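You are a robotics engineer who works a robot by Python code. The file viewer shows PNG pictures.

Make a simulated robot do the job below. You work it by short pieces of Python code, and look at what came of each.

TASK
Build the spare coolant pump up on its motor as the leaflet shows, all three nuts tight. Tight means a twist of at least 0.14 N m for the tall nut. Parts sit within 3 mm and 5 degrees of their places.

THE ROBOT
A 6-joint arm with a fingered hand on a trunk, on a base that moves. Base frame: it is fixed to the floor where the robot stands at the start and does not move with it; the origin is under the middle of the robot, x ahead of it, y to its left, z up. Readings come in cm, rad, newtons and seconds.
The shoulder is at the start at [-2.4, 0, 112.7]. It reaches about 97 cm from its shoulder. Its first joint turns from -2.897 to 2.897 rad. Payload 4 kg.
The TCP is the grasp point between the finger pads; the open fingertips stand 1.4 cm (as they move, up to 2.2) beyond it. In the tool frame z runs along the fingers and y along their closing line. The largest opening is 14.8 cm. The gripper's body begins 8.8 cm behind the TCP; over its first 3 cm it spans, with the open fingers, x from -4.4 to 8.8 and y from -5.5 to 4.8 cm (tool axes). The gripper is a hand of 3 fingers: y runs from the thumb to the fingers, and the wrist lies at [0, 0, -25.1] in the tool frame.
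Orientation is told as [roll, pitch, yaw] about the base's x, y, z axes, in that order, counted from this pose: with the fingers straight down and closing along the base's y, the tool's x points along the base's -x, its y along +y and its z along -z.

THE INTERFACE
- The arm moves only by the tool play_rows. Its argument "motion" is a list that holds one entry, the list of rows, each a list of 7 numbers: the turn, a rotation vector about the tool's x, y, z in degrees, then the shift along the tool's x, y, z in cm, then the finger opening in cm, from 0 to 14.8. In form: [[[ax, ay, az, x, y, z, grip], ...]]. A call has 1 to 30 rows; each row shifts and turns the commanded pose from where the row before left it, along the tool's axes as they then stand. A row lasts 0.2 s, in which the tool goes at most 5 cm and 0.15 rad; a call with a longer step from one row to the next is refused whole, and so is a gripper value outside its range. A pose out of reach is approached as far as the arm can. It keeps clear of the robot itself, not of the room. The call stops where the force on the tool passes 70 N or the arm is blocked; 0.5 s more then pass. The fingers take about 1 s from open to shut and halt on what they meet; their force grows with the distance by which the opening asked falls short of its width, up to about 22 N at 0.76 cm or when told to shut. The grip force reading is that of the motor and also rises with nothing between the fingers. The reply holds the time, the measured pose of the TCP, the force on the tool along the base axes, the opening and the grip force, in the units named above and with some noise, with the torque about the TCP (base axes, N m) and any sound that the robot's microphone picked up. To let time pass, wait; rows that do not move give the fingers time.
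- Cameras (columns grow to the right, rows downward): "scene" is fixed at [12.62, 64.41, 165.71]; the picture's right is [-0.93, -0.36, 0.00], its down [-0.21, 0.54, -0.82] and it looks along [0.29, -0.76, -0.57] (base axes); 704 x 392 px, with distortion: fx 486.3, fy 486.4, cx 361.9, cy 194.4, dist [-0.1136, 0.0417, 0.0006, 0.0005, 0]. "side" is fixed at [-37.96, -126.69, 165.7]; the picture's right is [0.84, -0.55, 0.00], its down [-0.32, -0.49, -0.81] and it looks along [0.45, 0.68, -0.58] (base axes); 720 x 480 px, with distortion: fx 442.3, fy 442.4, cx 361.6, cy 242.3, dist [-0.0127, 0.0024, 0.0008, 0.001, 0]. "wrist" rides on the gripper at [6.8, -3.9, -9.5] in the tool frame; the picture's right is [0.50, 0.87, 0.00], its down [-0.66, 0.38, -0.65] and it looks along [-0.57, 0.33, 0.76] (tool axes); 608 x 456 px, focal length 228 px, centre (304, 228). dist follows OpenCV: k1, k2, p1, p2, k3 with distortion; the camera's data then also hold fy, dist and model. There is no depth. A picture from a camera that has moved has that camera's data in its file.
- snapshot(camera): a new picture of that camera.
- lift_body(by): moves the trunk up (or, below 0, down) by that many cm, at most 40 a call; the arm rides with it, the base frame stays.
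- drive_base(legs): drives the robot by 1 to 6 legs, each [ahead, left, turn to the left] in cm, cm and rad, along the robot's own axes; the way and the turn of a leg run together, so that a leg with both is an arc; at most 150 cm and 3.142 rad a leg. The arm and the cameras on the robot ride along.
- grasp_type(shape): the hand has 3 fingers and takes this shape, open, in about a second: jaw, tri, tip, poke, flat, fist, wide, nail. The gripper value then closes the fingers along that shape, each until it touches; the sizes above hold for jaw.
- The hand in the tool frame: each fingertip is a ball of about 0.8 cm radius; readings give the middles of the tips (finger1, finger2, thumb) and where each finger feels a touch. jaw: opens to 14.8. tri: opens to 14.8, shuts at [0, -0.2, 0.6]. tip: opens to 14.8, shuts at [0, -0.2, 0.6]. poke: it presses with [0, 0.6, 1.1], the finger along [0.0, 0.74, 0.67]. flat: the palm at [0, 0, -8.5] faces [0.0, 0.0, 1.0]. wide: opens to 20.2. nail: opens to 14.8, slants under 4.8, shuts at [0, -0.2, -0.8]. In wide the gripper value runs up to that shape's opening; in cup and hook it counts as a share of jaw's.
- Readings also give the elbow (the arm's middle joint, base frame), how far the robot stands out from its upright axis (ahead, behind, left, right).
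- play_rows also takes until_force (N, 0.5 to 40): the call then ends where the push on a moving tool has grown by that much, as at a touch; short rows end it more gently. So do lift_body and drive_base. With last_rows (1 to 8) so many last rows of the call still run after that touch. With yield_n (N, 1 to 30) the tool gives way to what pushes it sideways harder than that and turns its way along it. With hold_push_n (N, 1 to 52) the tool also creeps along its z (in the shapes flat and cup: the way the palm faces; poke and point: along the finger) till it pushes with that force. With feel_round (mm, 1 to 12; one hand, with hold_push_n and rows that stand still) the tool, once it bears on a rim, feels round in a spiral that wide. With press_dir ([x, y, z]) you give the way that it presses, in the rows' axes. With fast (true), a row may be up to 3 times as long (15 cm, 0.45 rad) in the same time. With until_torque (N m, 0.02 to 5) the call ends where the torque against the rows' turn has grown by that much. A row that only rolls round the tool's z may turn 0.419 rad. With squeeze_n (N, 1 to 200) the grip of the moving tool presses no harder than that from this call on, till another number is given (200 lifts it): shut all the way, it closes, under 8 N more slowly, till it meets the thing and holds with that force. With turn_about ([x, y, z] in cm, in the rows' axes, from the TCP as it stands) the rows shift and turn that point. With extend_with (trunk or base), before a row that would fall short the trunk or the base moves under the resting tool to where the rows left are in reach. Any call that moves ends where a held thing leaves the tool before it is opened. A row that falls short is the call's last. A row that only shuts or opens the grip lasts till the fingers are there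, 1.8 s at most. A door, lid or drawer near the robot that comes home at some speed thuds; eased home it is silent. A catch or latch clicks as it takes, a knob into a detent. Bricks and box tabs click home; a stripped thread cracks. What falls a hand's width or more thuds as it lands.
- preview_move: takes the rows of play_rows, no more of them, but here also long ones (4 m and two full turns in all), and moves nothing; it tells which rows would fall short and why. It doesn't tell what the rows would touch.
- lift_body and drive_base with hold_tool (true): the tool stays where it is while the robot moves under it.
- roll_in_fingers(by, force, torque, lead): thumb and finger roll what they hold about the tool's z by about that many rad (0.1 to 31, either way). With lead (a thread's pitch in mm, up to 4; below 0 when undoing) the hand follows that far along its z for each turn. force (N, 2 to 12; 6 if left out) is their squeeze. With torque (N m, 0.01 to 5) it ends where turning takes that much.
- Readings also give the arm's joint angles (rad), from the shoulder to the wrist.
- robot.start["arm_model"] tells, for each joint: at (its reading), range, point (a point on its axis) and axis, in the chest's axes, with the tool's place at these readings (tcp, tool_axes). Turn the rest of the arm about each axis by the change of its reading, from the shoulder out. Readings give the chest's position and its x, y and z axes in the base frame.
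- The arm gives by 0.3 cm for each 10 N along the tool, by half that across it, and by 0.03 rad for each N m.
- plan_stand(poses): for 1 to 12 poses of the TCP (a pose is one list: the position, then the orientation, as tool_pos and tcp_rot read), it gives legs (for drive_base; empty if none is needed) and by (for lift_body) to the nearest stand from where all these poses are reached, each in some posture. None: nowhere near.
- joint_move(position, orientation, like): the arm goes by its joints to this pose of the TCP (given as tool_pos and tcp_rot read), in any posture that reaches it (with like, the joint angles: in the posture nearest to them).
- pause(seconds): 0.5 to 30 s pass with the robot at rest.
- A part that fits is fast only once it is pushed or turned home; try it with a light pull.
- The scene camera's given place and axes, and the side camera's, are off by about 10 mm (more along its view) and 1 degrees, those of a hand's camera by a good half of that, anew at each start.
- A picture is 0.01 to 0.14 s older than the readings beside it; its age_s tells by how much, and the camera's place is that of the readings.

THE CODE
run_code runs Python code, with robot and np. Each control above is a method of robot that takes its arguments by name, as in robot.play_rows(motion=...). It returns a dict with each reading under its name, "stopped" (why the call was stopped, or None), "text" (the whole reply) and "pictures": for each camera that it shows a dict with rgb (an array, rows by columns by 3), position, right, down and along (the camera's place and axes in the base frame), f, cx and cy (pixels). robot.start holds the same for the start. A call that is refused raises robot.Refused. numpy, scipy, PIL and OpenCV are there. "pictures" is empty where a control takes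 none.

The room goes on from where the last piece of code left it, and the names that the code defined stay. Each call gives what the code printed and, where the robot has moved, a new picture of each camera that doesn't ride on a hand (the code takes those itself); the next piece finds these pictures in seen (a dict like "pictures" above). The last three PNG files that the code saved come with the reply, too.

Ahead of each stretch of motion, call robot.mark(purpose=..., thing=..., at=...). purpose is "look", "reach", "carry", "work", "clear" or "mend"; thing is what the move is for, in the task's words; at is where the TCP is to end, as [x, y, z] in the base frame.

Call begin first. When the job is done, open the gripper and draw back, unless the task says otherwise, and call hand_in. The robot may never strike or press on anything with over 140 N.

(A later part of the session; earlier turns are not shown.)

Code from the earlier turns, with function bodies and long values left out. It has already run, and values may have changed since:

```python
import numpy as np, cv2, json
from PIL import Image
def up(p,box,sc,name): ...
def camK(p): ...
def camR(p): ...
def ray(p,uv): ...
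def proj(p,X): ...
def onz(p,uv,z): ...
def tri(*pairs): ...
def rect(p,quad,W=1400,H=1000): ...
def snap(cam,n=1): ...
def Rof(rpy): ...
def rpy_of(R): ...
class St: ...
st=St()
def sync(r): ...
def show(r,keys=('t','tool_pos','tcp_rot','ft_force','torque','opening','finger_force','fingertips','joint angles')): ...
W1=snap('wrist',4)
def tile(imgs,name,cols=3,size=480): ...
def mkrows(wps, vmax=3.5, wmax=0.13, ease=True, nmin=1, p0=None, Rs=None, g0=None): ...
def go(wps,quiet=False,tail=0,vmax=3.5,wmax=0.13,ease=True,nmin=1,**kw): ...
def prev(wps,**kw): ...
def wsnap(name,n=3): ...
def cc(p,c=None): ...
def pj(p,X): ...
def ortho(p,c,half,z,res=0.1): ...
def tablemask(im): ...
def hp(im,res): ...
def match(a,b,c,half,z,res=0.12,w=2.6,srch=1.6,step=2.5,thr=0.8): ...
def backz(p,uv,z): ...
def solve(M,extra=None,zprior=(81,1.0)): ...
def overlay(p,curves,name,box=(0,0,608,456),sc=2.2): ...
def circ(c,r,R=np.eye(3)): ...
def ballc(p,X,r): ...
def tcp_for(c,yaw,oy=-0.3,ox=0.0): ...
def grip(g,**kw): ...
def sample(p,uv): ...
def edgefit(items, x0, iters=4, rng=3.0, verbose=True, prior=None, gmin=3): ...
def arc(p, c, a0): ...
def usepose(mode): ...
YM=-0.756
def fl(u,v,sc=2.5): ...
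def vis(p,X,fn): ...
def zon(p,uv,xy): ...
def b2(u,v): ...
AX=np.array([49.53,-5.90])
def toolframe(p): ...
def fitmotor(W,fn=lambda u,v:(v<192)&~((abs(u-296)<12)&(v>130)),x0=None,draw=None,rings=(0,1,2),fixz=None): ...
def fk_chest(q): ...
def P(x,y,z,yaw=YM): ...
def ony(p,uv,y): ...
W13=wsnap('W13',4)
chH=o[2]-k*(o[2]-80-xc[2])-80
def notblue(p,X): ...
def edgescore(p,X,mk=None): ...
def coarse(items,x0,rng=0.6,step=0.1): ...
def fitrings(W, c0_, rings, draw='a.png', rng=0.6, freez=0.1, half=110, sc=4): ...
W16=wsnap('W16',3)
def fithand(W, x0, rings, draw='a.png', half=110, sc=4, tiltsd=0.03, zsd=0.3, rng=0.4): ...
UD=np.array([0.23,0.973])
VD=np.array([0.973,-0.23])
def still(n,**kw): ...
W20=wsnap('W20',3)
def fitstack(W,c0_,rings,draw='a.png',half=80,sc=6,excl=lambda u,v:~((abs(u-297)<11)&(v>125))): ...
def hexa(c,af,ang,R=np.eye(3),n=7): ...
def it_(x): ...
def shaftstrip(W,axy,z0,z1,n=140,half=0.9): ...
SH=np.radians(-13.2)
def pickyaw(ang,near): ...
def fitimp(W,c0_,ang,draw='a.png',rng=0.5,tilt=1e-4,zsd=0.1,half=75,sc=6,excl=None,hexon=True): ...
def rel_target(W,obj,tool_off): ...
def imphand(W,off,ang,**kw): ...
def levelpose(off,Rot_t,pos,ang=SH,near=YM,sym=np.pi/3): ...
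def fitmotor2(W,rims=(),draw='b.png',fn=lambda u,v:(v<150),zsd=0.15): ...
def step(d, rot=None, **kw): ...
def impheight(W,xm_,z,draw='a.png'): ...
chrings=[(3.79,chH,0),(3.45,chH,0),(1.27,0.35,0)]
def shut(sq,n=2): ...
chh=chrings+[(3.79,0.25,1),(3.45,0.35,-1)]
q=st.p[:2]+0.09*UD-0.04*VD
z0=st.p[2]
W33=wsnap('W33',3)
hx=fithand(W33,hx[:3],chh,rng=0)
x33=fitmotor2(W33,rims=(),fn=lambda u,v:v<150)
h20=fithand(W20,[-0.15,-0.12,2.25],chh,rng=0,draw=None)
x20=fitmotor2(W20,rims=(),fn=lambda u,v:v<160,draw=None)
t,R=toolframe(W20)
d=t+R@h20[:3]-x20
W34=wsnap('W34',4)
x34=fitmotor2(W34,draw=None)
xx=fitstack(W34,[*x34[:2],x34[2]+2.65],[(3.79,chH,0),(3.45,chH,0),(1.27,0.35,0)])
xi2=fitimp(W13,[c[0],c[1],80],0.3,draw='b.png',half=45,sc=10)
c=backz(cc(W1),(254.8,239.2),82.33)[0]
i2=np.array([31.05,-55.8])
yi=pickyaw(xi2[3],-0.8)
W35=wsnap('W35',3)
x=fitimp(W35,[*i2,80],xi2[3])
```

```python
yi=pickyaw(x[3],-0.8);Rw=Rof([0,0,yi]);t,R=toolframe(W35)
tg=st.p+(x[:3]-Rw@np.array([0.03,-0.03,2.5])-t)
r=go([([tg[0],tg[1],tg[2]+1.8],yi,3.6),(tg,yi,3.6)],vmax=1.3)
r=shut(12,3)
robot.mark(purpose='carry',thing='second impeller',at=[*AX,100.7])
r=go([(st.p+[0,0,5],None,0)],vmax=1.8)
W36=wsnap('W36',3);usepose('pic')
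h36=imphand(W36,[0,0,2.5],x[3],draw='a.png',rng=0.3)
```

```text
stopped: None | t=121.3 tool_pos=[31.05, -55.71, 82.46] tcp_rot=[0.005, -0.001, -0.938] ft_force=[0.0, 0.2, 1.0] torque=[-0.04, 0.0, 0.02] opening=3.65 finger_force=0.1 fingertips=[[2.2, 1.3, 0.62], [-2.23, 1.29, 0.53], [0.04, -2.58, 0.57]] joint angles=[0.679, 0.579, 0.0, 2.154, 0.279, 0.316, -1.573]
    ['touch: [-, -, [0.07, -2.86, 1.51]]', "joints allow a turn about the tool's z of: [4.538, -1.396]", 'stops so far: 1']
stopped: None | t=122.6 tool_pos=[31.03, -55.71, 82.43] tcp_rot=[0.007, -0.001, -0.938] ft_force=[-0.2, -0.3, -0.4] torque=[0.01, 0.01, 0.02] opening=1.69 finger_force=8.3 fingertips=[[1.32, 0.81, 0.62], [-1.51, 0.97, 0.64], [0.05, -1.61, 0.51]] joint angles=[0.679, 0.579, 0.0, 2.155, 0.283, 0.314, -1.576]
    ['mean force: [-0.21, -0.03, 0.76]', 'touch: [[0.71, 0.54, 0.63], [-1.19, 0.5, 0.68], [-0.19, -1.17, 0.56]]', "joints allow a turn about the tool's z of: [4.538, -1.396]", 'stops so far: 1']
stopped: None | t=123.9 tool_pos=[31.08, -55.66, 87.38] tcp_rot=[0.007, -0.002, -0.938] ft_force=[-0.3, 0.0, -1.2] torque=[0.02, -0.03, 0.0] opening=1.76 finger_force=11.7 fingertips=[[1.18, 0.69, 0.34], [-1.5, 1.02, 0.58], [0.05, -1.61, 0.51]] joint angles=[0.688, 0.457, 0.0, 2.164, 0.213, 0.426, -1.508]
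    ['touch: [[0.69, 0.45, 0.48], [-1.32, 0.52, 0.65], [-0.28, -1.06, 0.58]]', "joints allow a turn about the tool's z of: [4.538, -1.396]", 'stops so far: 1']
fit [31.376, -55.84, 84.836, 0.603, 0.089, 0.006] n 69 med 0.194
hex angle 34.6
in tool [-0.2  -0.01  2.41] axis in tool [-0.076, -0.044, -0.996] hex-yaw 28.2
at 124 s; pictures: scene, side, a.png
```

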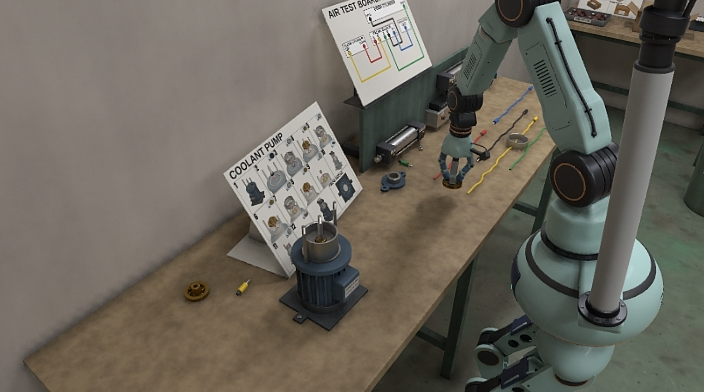

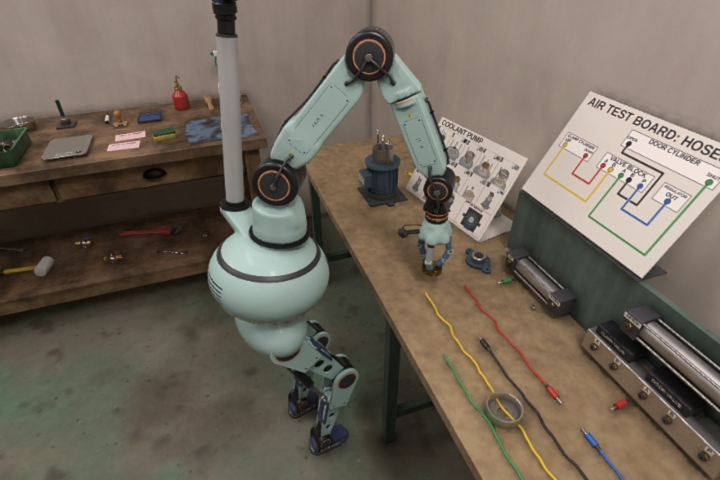

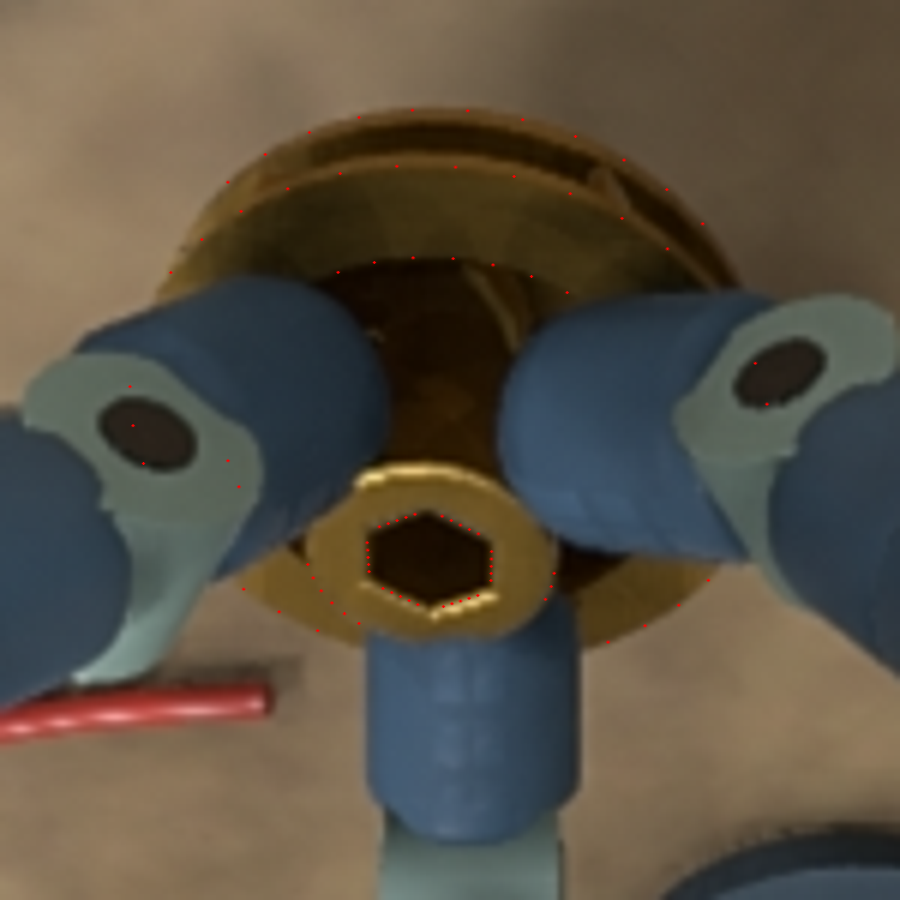

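```python
tp,Rt=levelpose(h36[0],h36[1],[49.58,-5.93,105.6]);print(tp,rpy_of(Rt))
r=go([([34,-47,98],-0.9,0),([43,-20,108.8],Rt,0),(tp,Rt,0)],vmax=3.8,tail=1)
W37=wsnap('W37',3);usepose('pic')
h37=imphand(W37,h36[0],SH,draw='a.png',rng=0.2)
x37=fitmotor2(W37,rims=((3.79,5.18),(3.45,5.18)),fn=lambda u,v:v<145)
d=h37[2][:3]-x37;print('part-motor',d,d[:2]@UD,d[:2]@VD)
```

```text
[ 49.36  -5.59 107.99] [-0.04 -0.08 -0.72]
stopped: None | t=128.3 tool_pos=[49.4, -5.6, 107.92] tcp_rot=[-0.041, -0.078, -0.721] ft_force=[0.5, -0.2, -1.1] torque=[-0.04, 0.01, 0.01] opening=1.66 finger_force=12.3 fingertips=[[1.1, 0.72, 0.46], [-1.5, 1.02, 0.58], [0.03, -1.46, 0.6]] joint angles=[-0.522, 0.426, 0.0, 1.429, -0.166, 1.19, -0.267]
    ['touch: [[0.55, 0.51, 0.51], [-1.28, 0.52, 0.56], [-0.27, -1.05, 0.58]]', "joints allow a turn about the tool's z of: [3.142, -2.618]", 'stops so far: 1']
fit [49.813, -6.165, 105.418, -0.253, -0.011, -0.007] n 65 med 0.203
hex angle 45.5
in tool [-0.28  0.01  2.45] axis in tool [-0.065, -0.041, -0.997] hex-yaw 26.7
fit [49.607, -5.997, 94.603] n 72 med 0.303
part-motor [ 0.21 -0.17 10.82] -0.11587209992191429 0.23817249084096712
at 128 s; pictures: scene, side, a.png, b.png
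```

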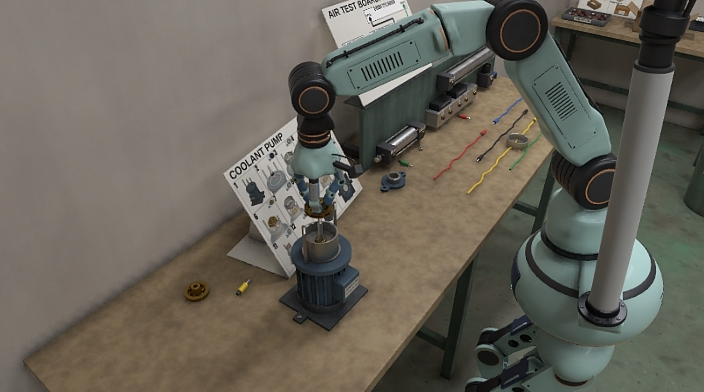

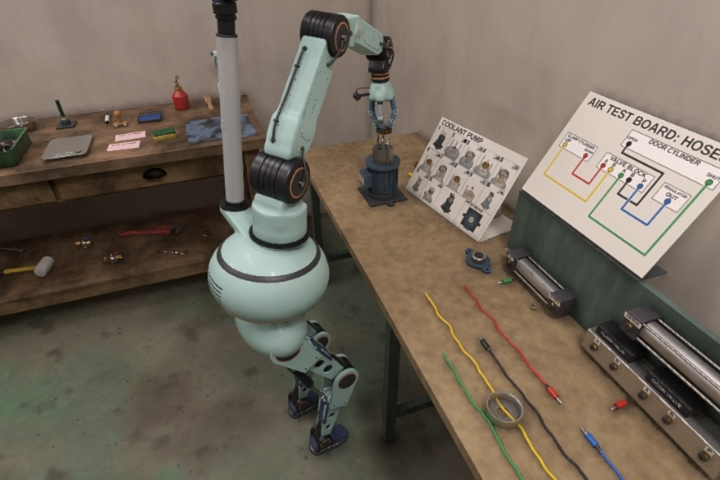

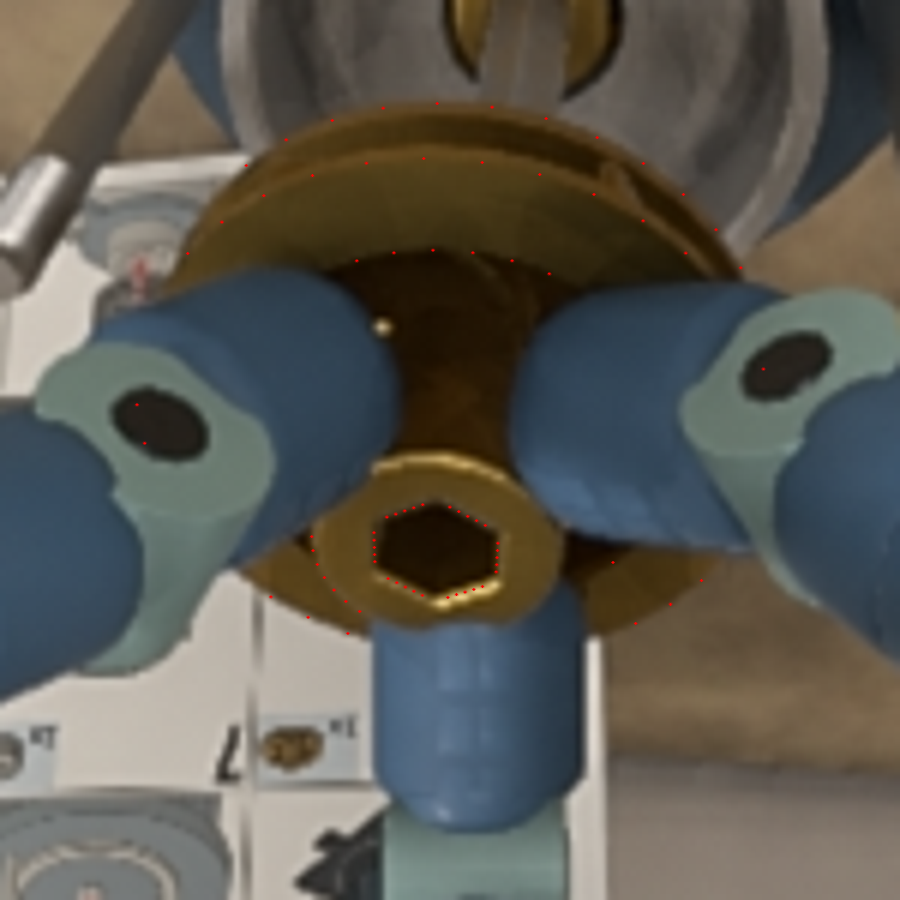

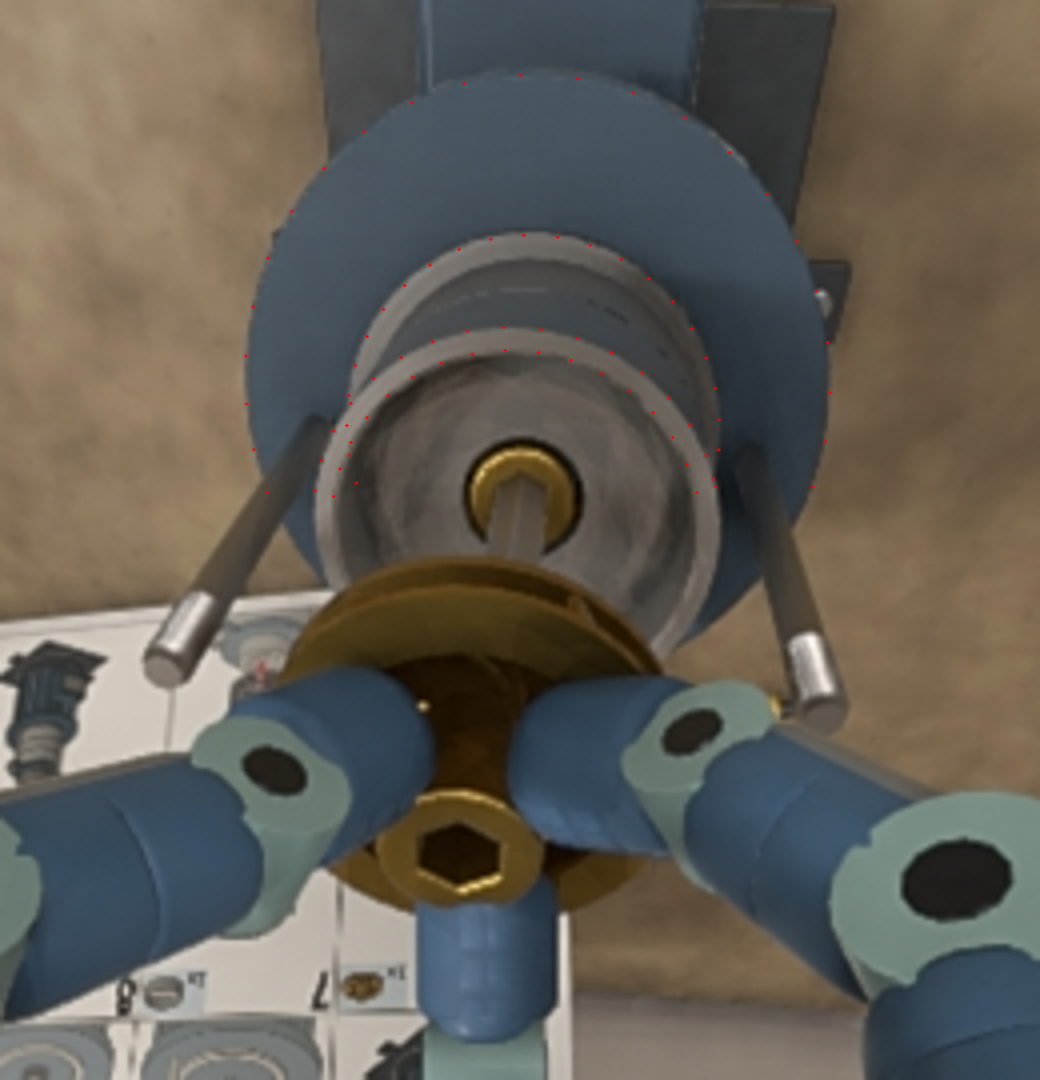

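```python
r=step([-d[0],-d[1],-(d[2]-9.9)],vmax=0.6,tail=1)
W38=wsnap('W38',3);usepose('pic')
h38=imphand(W38,h37[0],SH,draw='a.png',rng=0)
x38=fitmotor2(W38,rims=((3.79,5.18),(3.45,5.18)),fn=lambda u,v:v<145)
d=h38[2][:3]-x38;print('part-motor',d,d[:2]@UD,d[:2]@VD)
if np.linalg.norm(d[:2])<0.2:
    q=st.p[:2]-d[:2]*0.8;z0=st.p[2]
    r=go([([*q,z0-0.3],None,0),([*q,z0-d[2]+3.85],None,0)],vmax=0.35,ease=False,until_force=7)
    W39=wsnap('W39',3);usepose('pic');t,R=toolframe(W39);print(t,t+R@h38[0])
    up(W39,(194,80,394,280),5,'c.png')
```

```text
stopped: None | t=129.8 tool_pos=[49.31, -5.51, 107.13] tcp_rot=[-0.041, -0.078, -0.719] ft_force=[0.6, 0.0, -1.2] torque=[0.0, 0.0, -0.01] opening=1.69 finger_force=11.4 fingertips=[[1.1, 0.72, 0.46], [-1.5, 1.02, 0.58], [0.03, -1.46, 0.6]] joint angles=[-0.525, 0.433, 0.0, 1.445, -0.168, 1.171, -0.262]
    ['touch: [[0.47, 0.63, 0.55], [-1.36, 0.48, 0.66], [-0.29, -1.09, 0.59]]', "joints allow a turn about the tool's z of: [3.142, -2.618]", 'stops so far: 1']
fit [49.786, -6.085, 104.528, -0.379, -0.018, -0.006] n 65 med 0.222
hex angle 38.3
in tool [-0.29  0.01  2.45] axis in tool [-0.062, -0.033, -0.998] hex-yaw 19.4
fit [49.721, -6.039, 94.529] n 68 med 0.199
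part-motor [ 0.07 -0.05 10.  ] -0.030331373479305566 0.0743066199973362
stopped: None | t=133.9 tool_pos=[49.26, -5.41, 100.88] tcp_rot=[-0.041, -0.078, -0.719] ft_force=[0.9, 1.1, -0.6] torque=[0.01, 0.01, -0.01] opening=1.67 finger_force=11.8 fingertips=[[1.1, 0.72, 0.46], [-1.56, 0.89, 0.57], [0.03, -1.46, 0.6]] joint angles=[-0.518, 0.496, 0.0, 1.527, -0.178, 1.026, -0.241]
    ['touch: [[0.52, 0.58, 0.49], [-1.31, 0.52, 0.59], [-0.26, -1.06, 0.61]]', "joints allow a turn about the tool's z of: [3.142, -2.793]", 'stops so far: 1']
[ 49.28  -5.6  100.91] [49.57 -5.99 98.49]
at 134 s; pictures: scene, side, a.png, b.png, c.png
```

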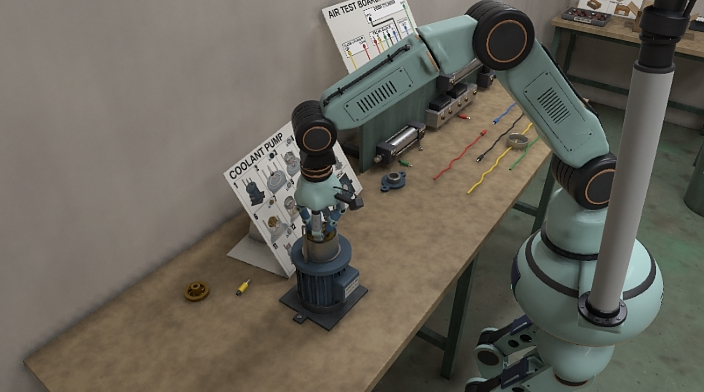

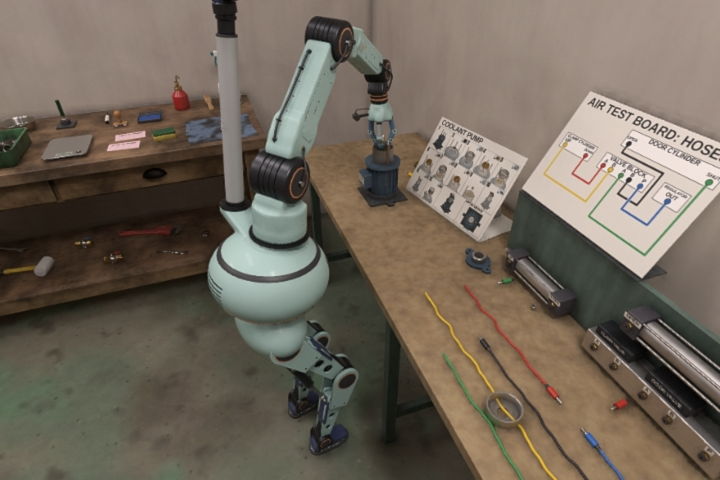

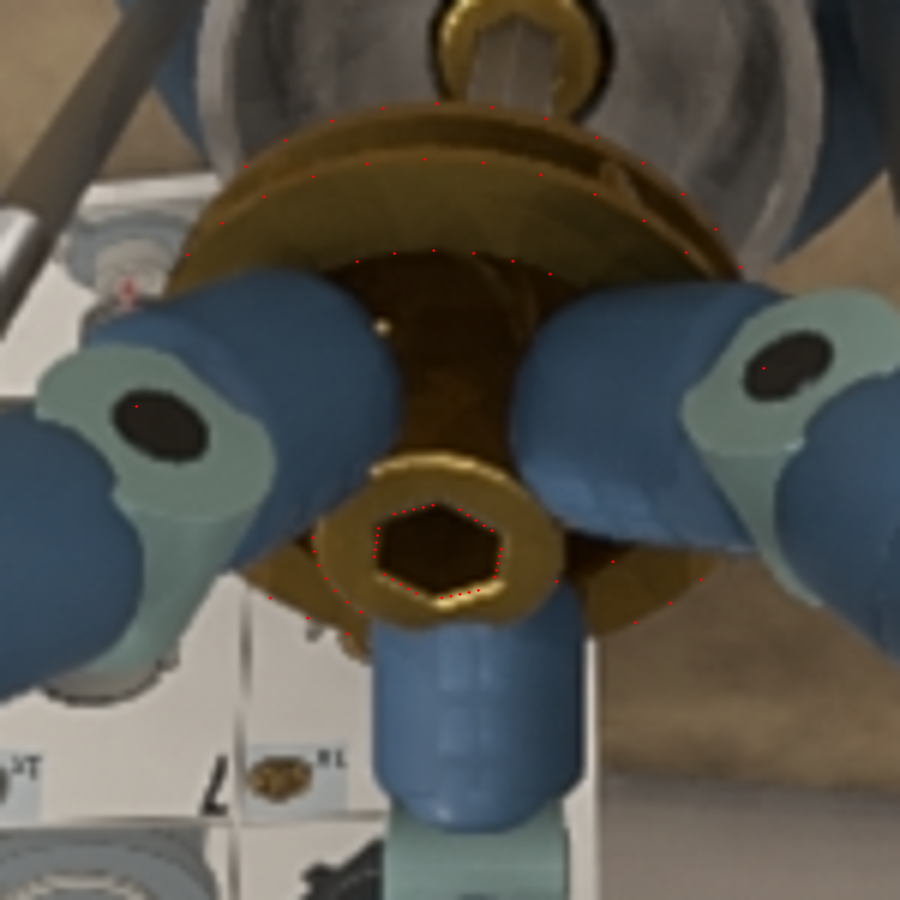

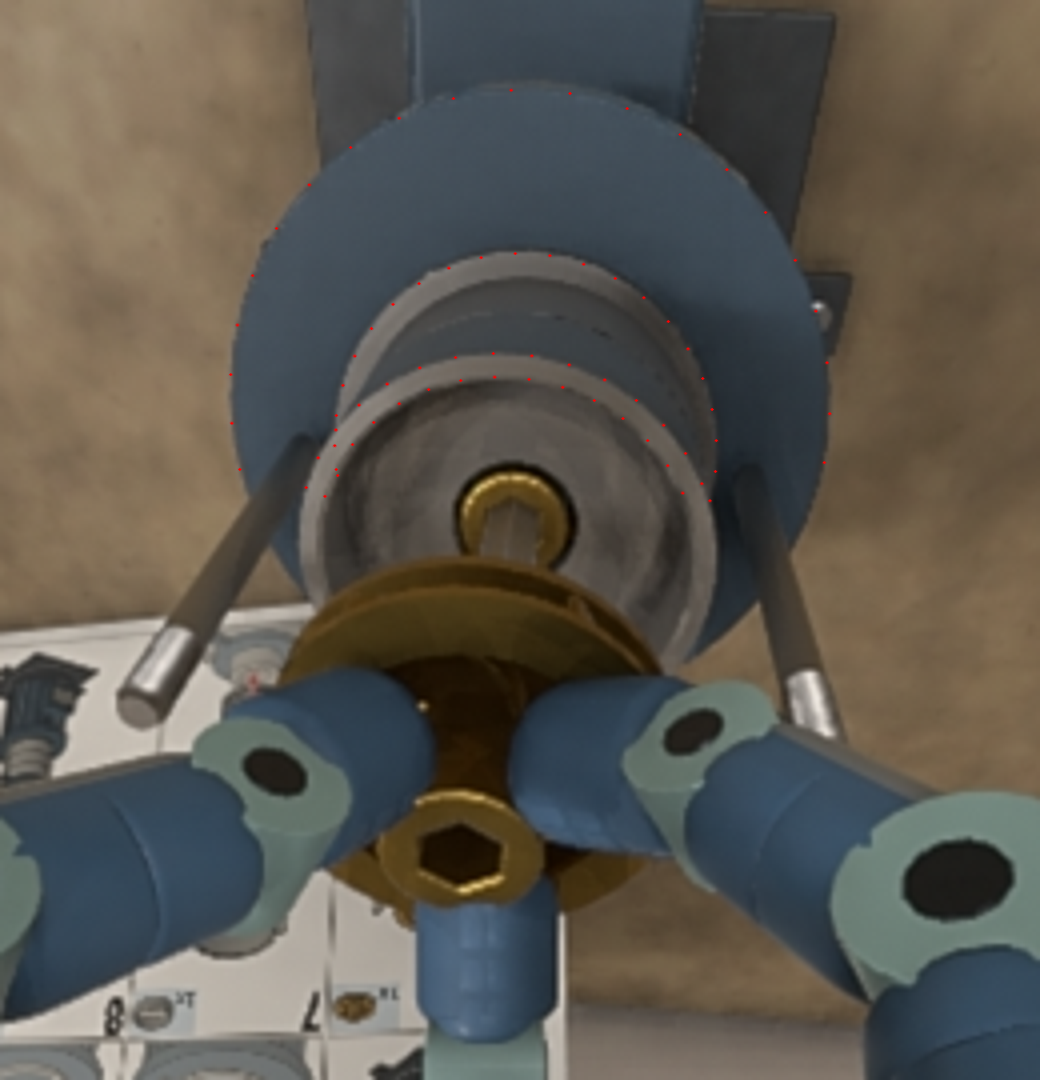

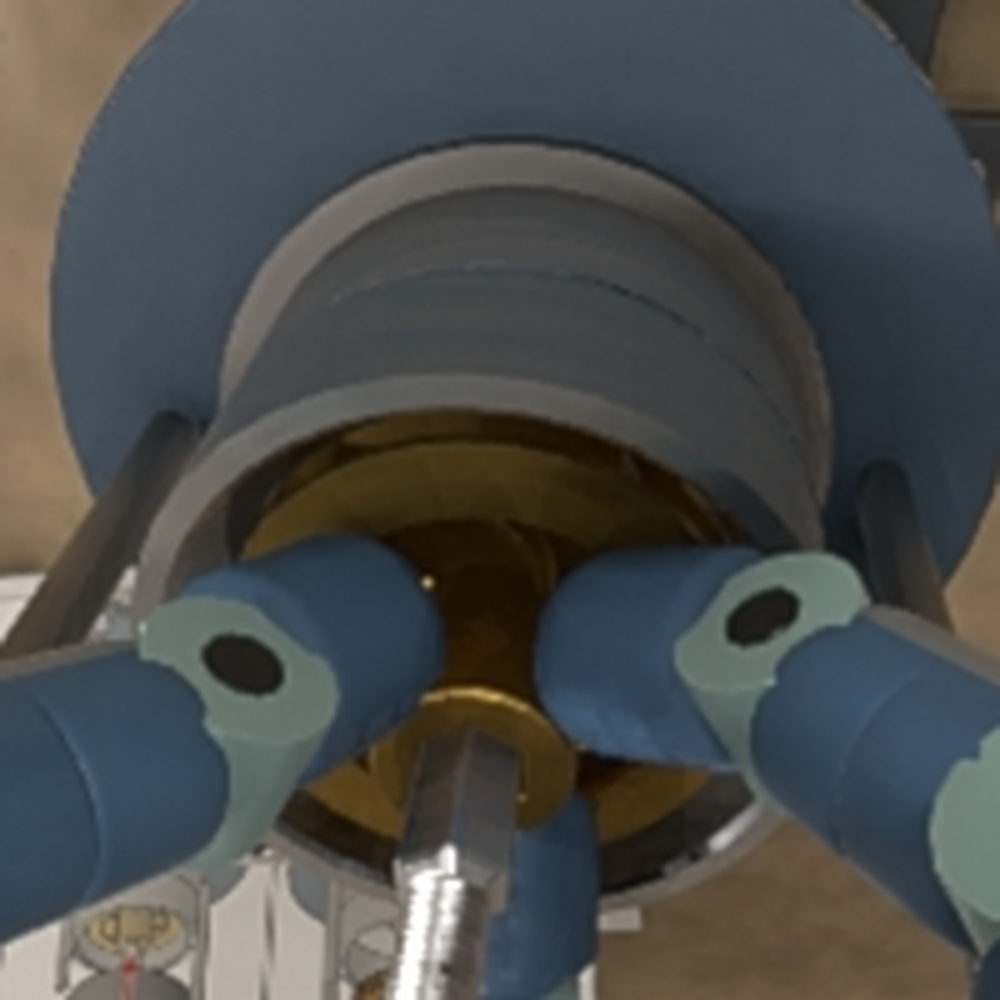

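```python
robot.mark(purpose='clear',thing='second impeller',at=[49.5,-5.8,108.0])
r=grip(2.8)
r=go([([st.p[0],st.p[1],104.0],None,2.8),([49.5,-5.8,108.0],YM,2.8)],vmax=2.5)
W40=wsnap('W40',4);usepose('pic')
x40=fitmotor2(W40,rims=((3.79,5.18),(3.45,5.18)),draw=None)
impheight(W40,x40,3.15)
c=backz(cc(W16),fl(955,375,2),82.5)[0];print(c)
x3=fitrings(W16,[16.3,-97.0,80],chrings[:2],draw='b.png',rng=1.0,half=50,sc=8)
c3=x3[:2]
sync(st.last)
prev([([45,-20,108.5],YM,3.5),([28,-62,101],-1.0,8),([c3[0]+.3,c3[1]+2,91],-1.2,9.6),([*c3,86.4],-1.2,9.6),([*c3,82.3],-1.2,9.6)],vmax=4.4)
```

```text
stopped: None | t=134.9 tool_pos=[49.26, -5.4, 100.88] tcp_rot=[-0.041, -0.078, -0.719] ft_force=[-0.2, 0.3, 0.5] torque=[0.01, 0.01, -0.02] opening=2.66 finger_force=0.2 fingertips=[[1.76, 1.11, 0.58], [-2.01, 1.11, 0.57], [-0.01, -2.06, 0.56]] joint angles=[-0.518, 0.496, 0.0, 1.527, -0.18, 1.026, -0.239]
    ['mean force: [-0.08, 0.11, -0.8]', "joints allow a turn about the tool's z of: [3.142, -2.793]", 'stops so far: 1']
stopped: None | t=136.3 tool_pos=[49.52, -5.8, 107.97] tcp_rot=[0.0, -0.003, -0.76] ft_force=[0.0, 0.7, 0.4] torque=[0.0, 0.0, -0.02] opening=2.67 finger_force=0.0 fingertips=[[1.95, 1.06, 0.63], [-1.85, 1.03, 0.59], [0.0, -2.28, 0.53]] joint angles=[-0.476, 0.414, 0.0, 1.443, -0.066, 1.168, -0.312]
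    ["joints allow a turn about the tool's z of: [3.316, -2.618]", 'stops so far: 1']
fit [49.574, -5.904, 94.59] n 76 med 0.201
fit [49.563, -5.922, 97.76] n 74 med 0.105
impeller over flange [-0.01 -0.02  3.17]
[ 17.76 -96.75  82.5 ]
fit [17.016, -97.817, 79.52] n 41 med 0.288
27 every row is in reach
fingertips at the last pose, as now bent (base frame): [[17.6, -95.7, 81.6], [19.0, -99.3, 81.6], [15.2, -98.7, 81.6]]
at 136 s; pictures: scene, side, a.png, b.png
```

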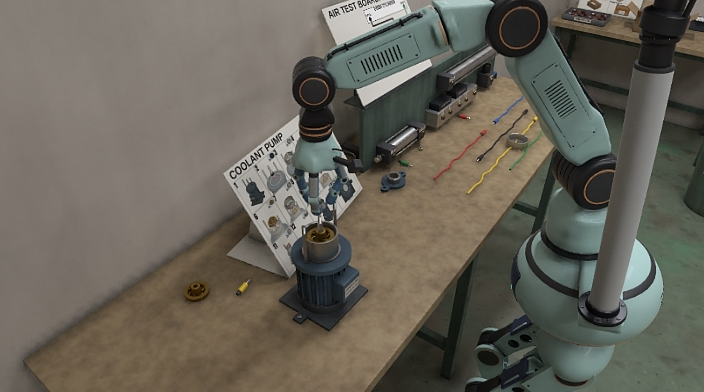

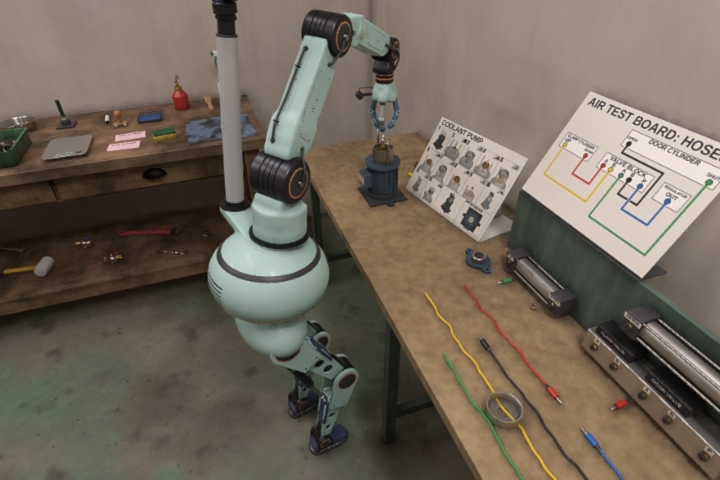

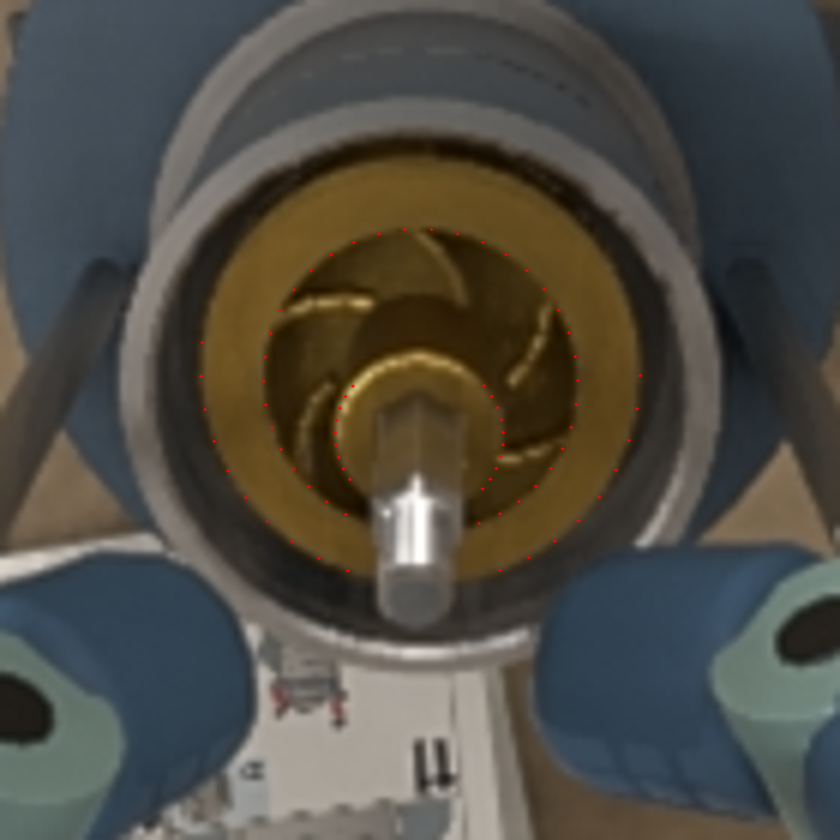

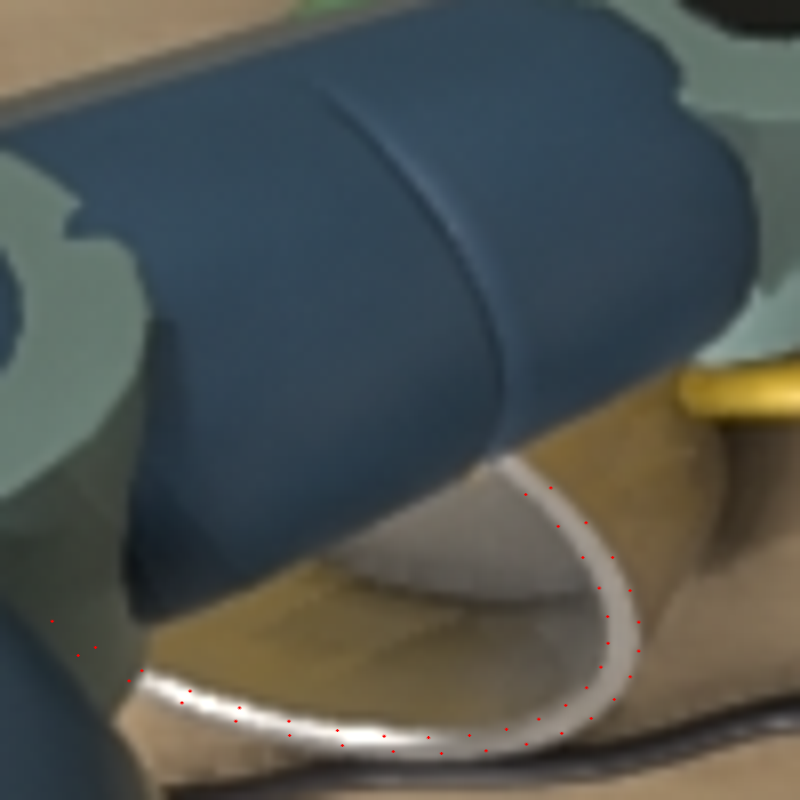

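```python
c3=np.array([16.6,-97.1])
robot.mark(purpose='reach',thing='third chamber',at=[*c3,82.3])
r=go([([45,-20,108.5],YM,3.5),([28,-62,101],-1.0,8),([c3[0]+.3,c3[1]+2,91],-1.2,9.6),([*c3,86.4],-1.2,9.6)],vmax=4.4,tail=1)
W41=wsnap('W41',3);usepose('pic')
Image.fromarray(W41['rgb'][::-1,::-1]).resize((1520,1140),Image.BICUBIC).save('b.png')
x=fitrings(W41,[*c3,80],chrings);print(toolframe(W41)[0])
```

```text
stopped: None | t=141.9 tool_pos=[16.82, -97.35, 86.13] tcp_rot=[-0.003, -0.001, -1.196] ft_force=[0.5, 0.0, -0.2] torque=[0.0, -0.02, 0.0] opening=9.66 finger_force=0.1 fingertips=[[4.77, 2.87, 0.59], [-4.81, 2.86, 0.57], [-0.01, -5.6, 0.57]] joint angles=[1.319, 1.185, 0.0, 0.784, 0.138, 1.145, -1.749]
    ["joints allow a turn about the tool's z of: [4.712, -1.222]", 'stops so far: 1']
fit [16.384, -96.947, 80.139] n 103 med 0.114
[ 16.77 -97.39  86.04]
at 142 s; pictures: scene, side, b.png, a.png
```

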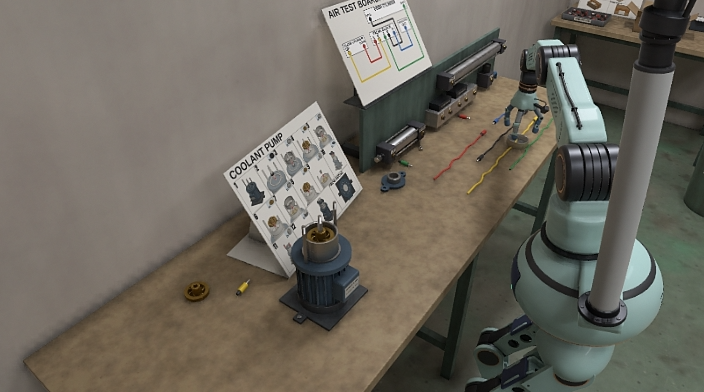

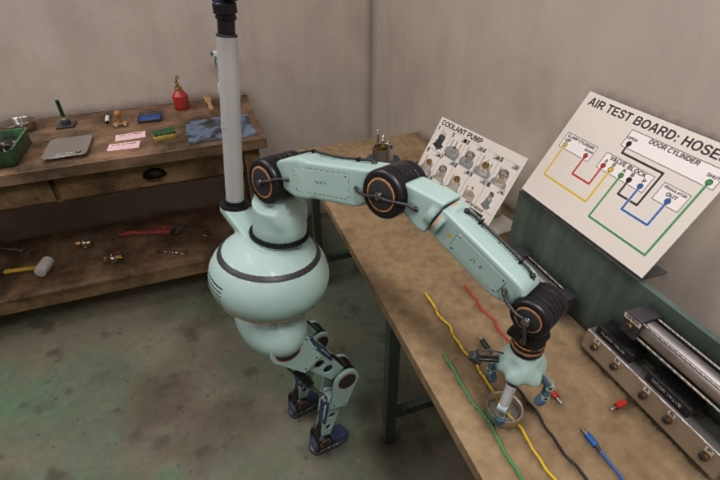

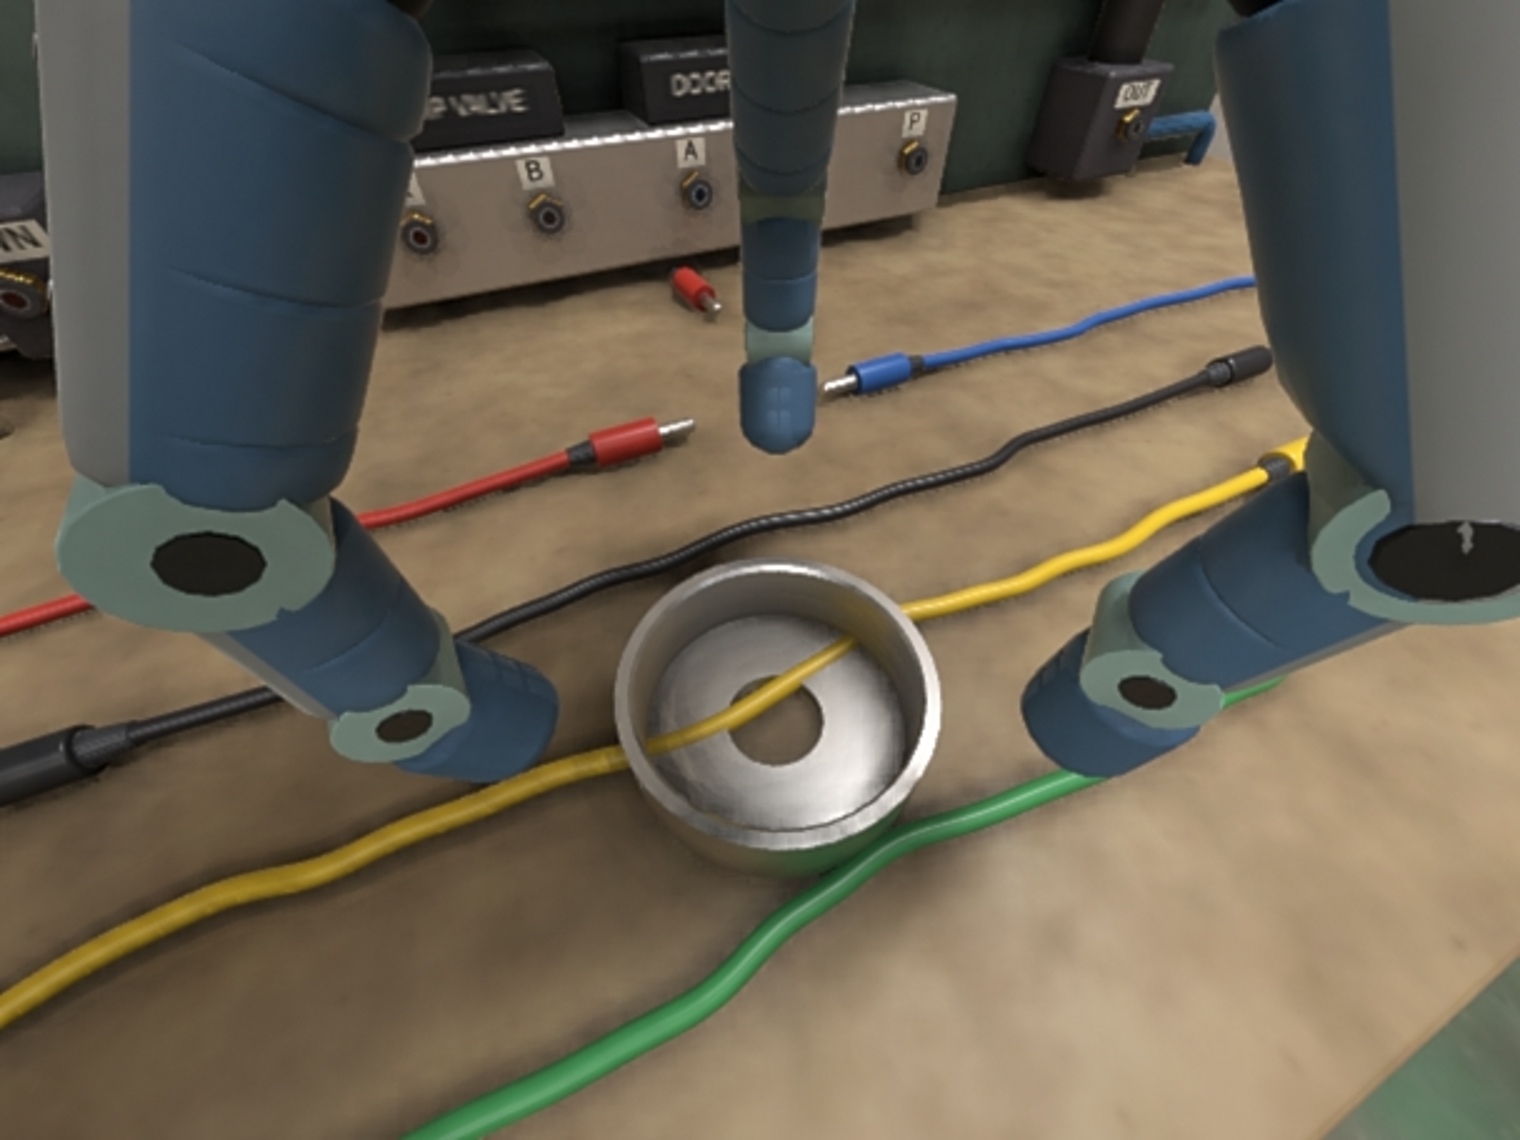

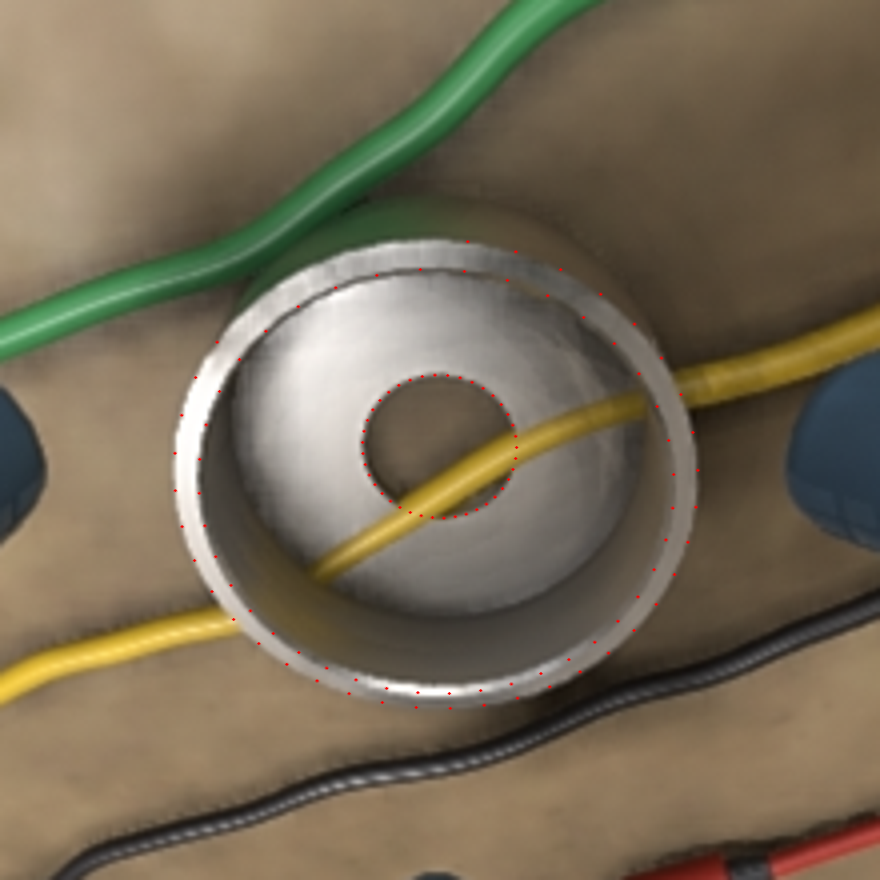

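```python
tg=rel_target(W41,x,[0.0,-0.05,2.25])
r=go([([tg[0],tg[1],tg[2]+2.4],None,9.6),(tg,None,9.6)],vmax=1.5)
r=shut(12)
robot.mark(purpose='carry',thing='third chamber',at=[*AX,102.0])
r=go([(st.p+[0,0.3,5],None,0)],vmax=1.8)
W42=wsnap('W42',3);usepose('pic')
hx=fithand(W42,[0,0,2.3],chh)
```

```text
stopped: None | t=143.3 tool_pos=[16.51, -96.71, 82.63] tcp_rot=[-0.003, -0.003, -1.196] ft_force=[0.0, 0.6, 0.1] torque=[0.0, -0.01, 0.0] opening=9.66 finger_force=0.1 fingertips=[[4.77, 2.87, 0.59], [-4.81, 2.86, 0.57], [-0.01, -5.6, 0.57]] joint angles=[1.314, 1.211, 0.0, 0.831, 0.143, 1.068, -1.756]
    ["joints allow a turn about the tool's z of: [4.712, -1.222]", 'stops so far: 1']
stopped: None | t=145.4 tool_pos=[16.49, -96.76, 82.58] tcp_rot=[-0.005, -0.003, -1.196] ft_force=[-1.1, 0.4, 0.0] torque=[-0.03, 0.06, -0.02] opening=7.03 finger_force=11.9 fingertips=[[3.59, 2.16, 0.6], [-3.81, 2.25, 0.59], [-0.03, -4.33, 0.62]] joint angles=[1.314, 1.213, 0.0, 0.831, 0.141, 1.068, -1.756]
    ['mean force: [-0.17, 0.14, 0.07]', 'touch: [[3.14, 1.7, 0.47], [-3.44, 1.94, 0.59], [-0.04, -3.78, 0.66]]', "joints allow a turn about the tool's z of: [4.712, -1.222]", 'stops so far: 1']
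stopped: None | t=146.9 tool_pos=[16.53, -96.37, 87.68] tcp_rot=[-0.003, -0.003, -1.196] ft_force=[0.9, -0.1, -2.2] torque=[-0.01, -0.03, 0.01] opening=7.03 finger_force=12.0 fingertips=[[3.59, 2.16, 0.6], [-3.81, 2.25, 0.59], [-0.03, -4.33, 0.62]] joint angles=[1.321, 1.119, 0.0, 0.876, 0.14, 1.117, -1.756]
    ['touch: [[3.09, 1.8, 0.45], [-3.38, 1.76, 0.62], [-0.03, -3.7, 0.63]]', "joints allow a turn about the tool's z of: [4.712, -1.222]", 'stops so far: 1']
fit [-0.021, -0.147, 2.415, 0.002, 0.015] n 127 med 0.222
at 147 s; pictures: scene, side, a.png
```

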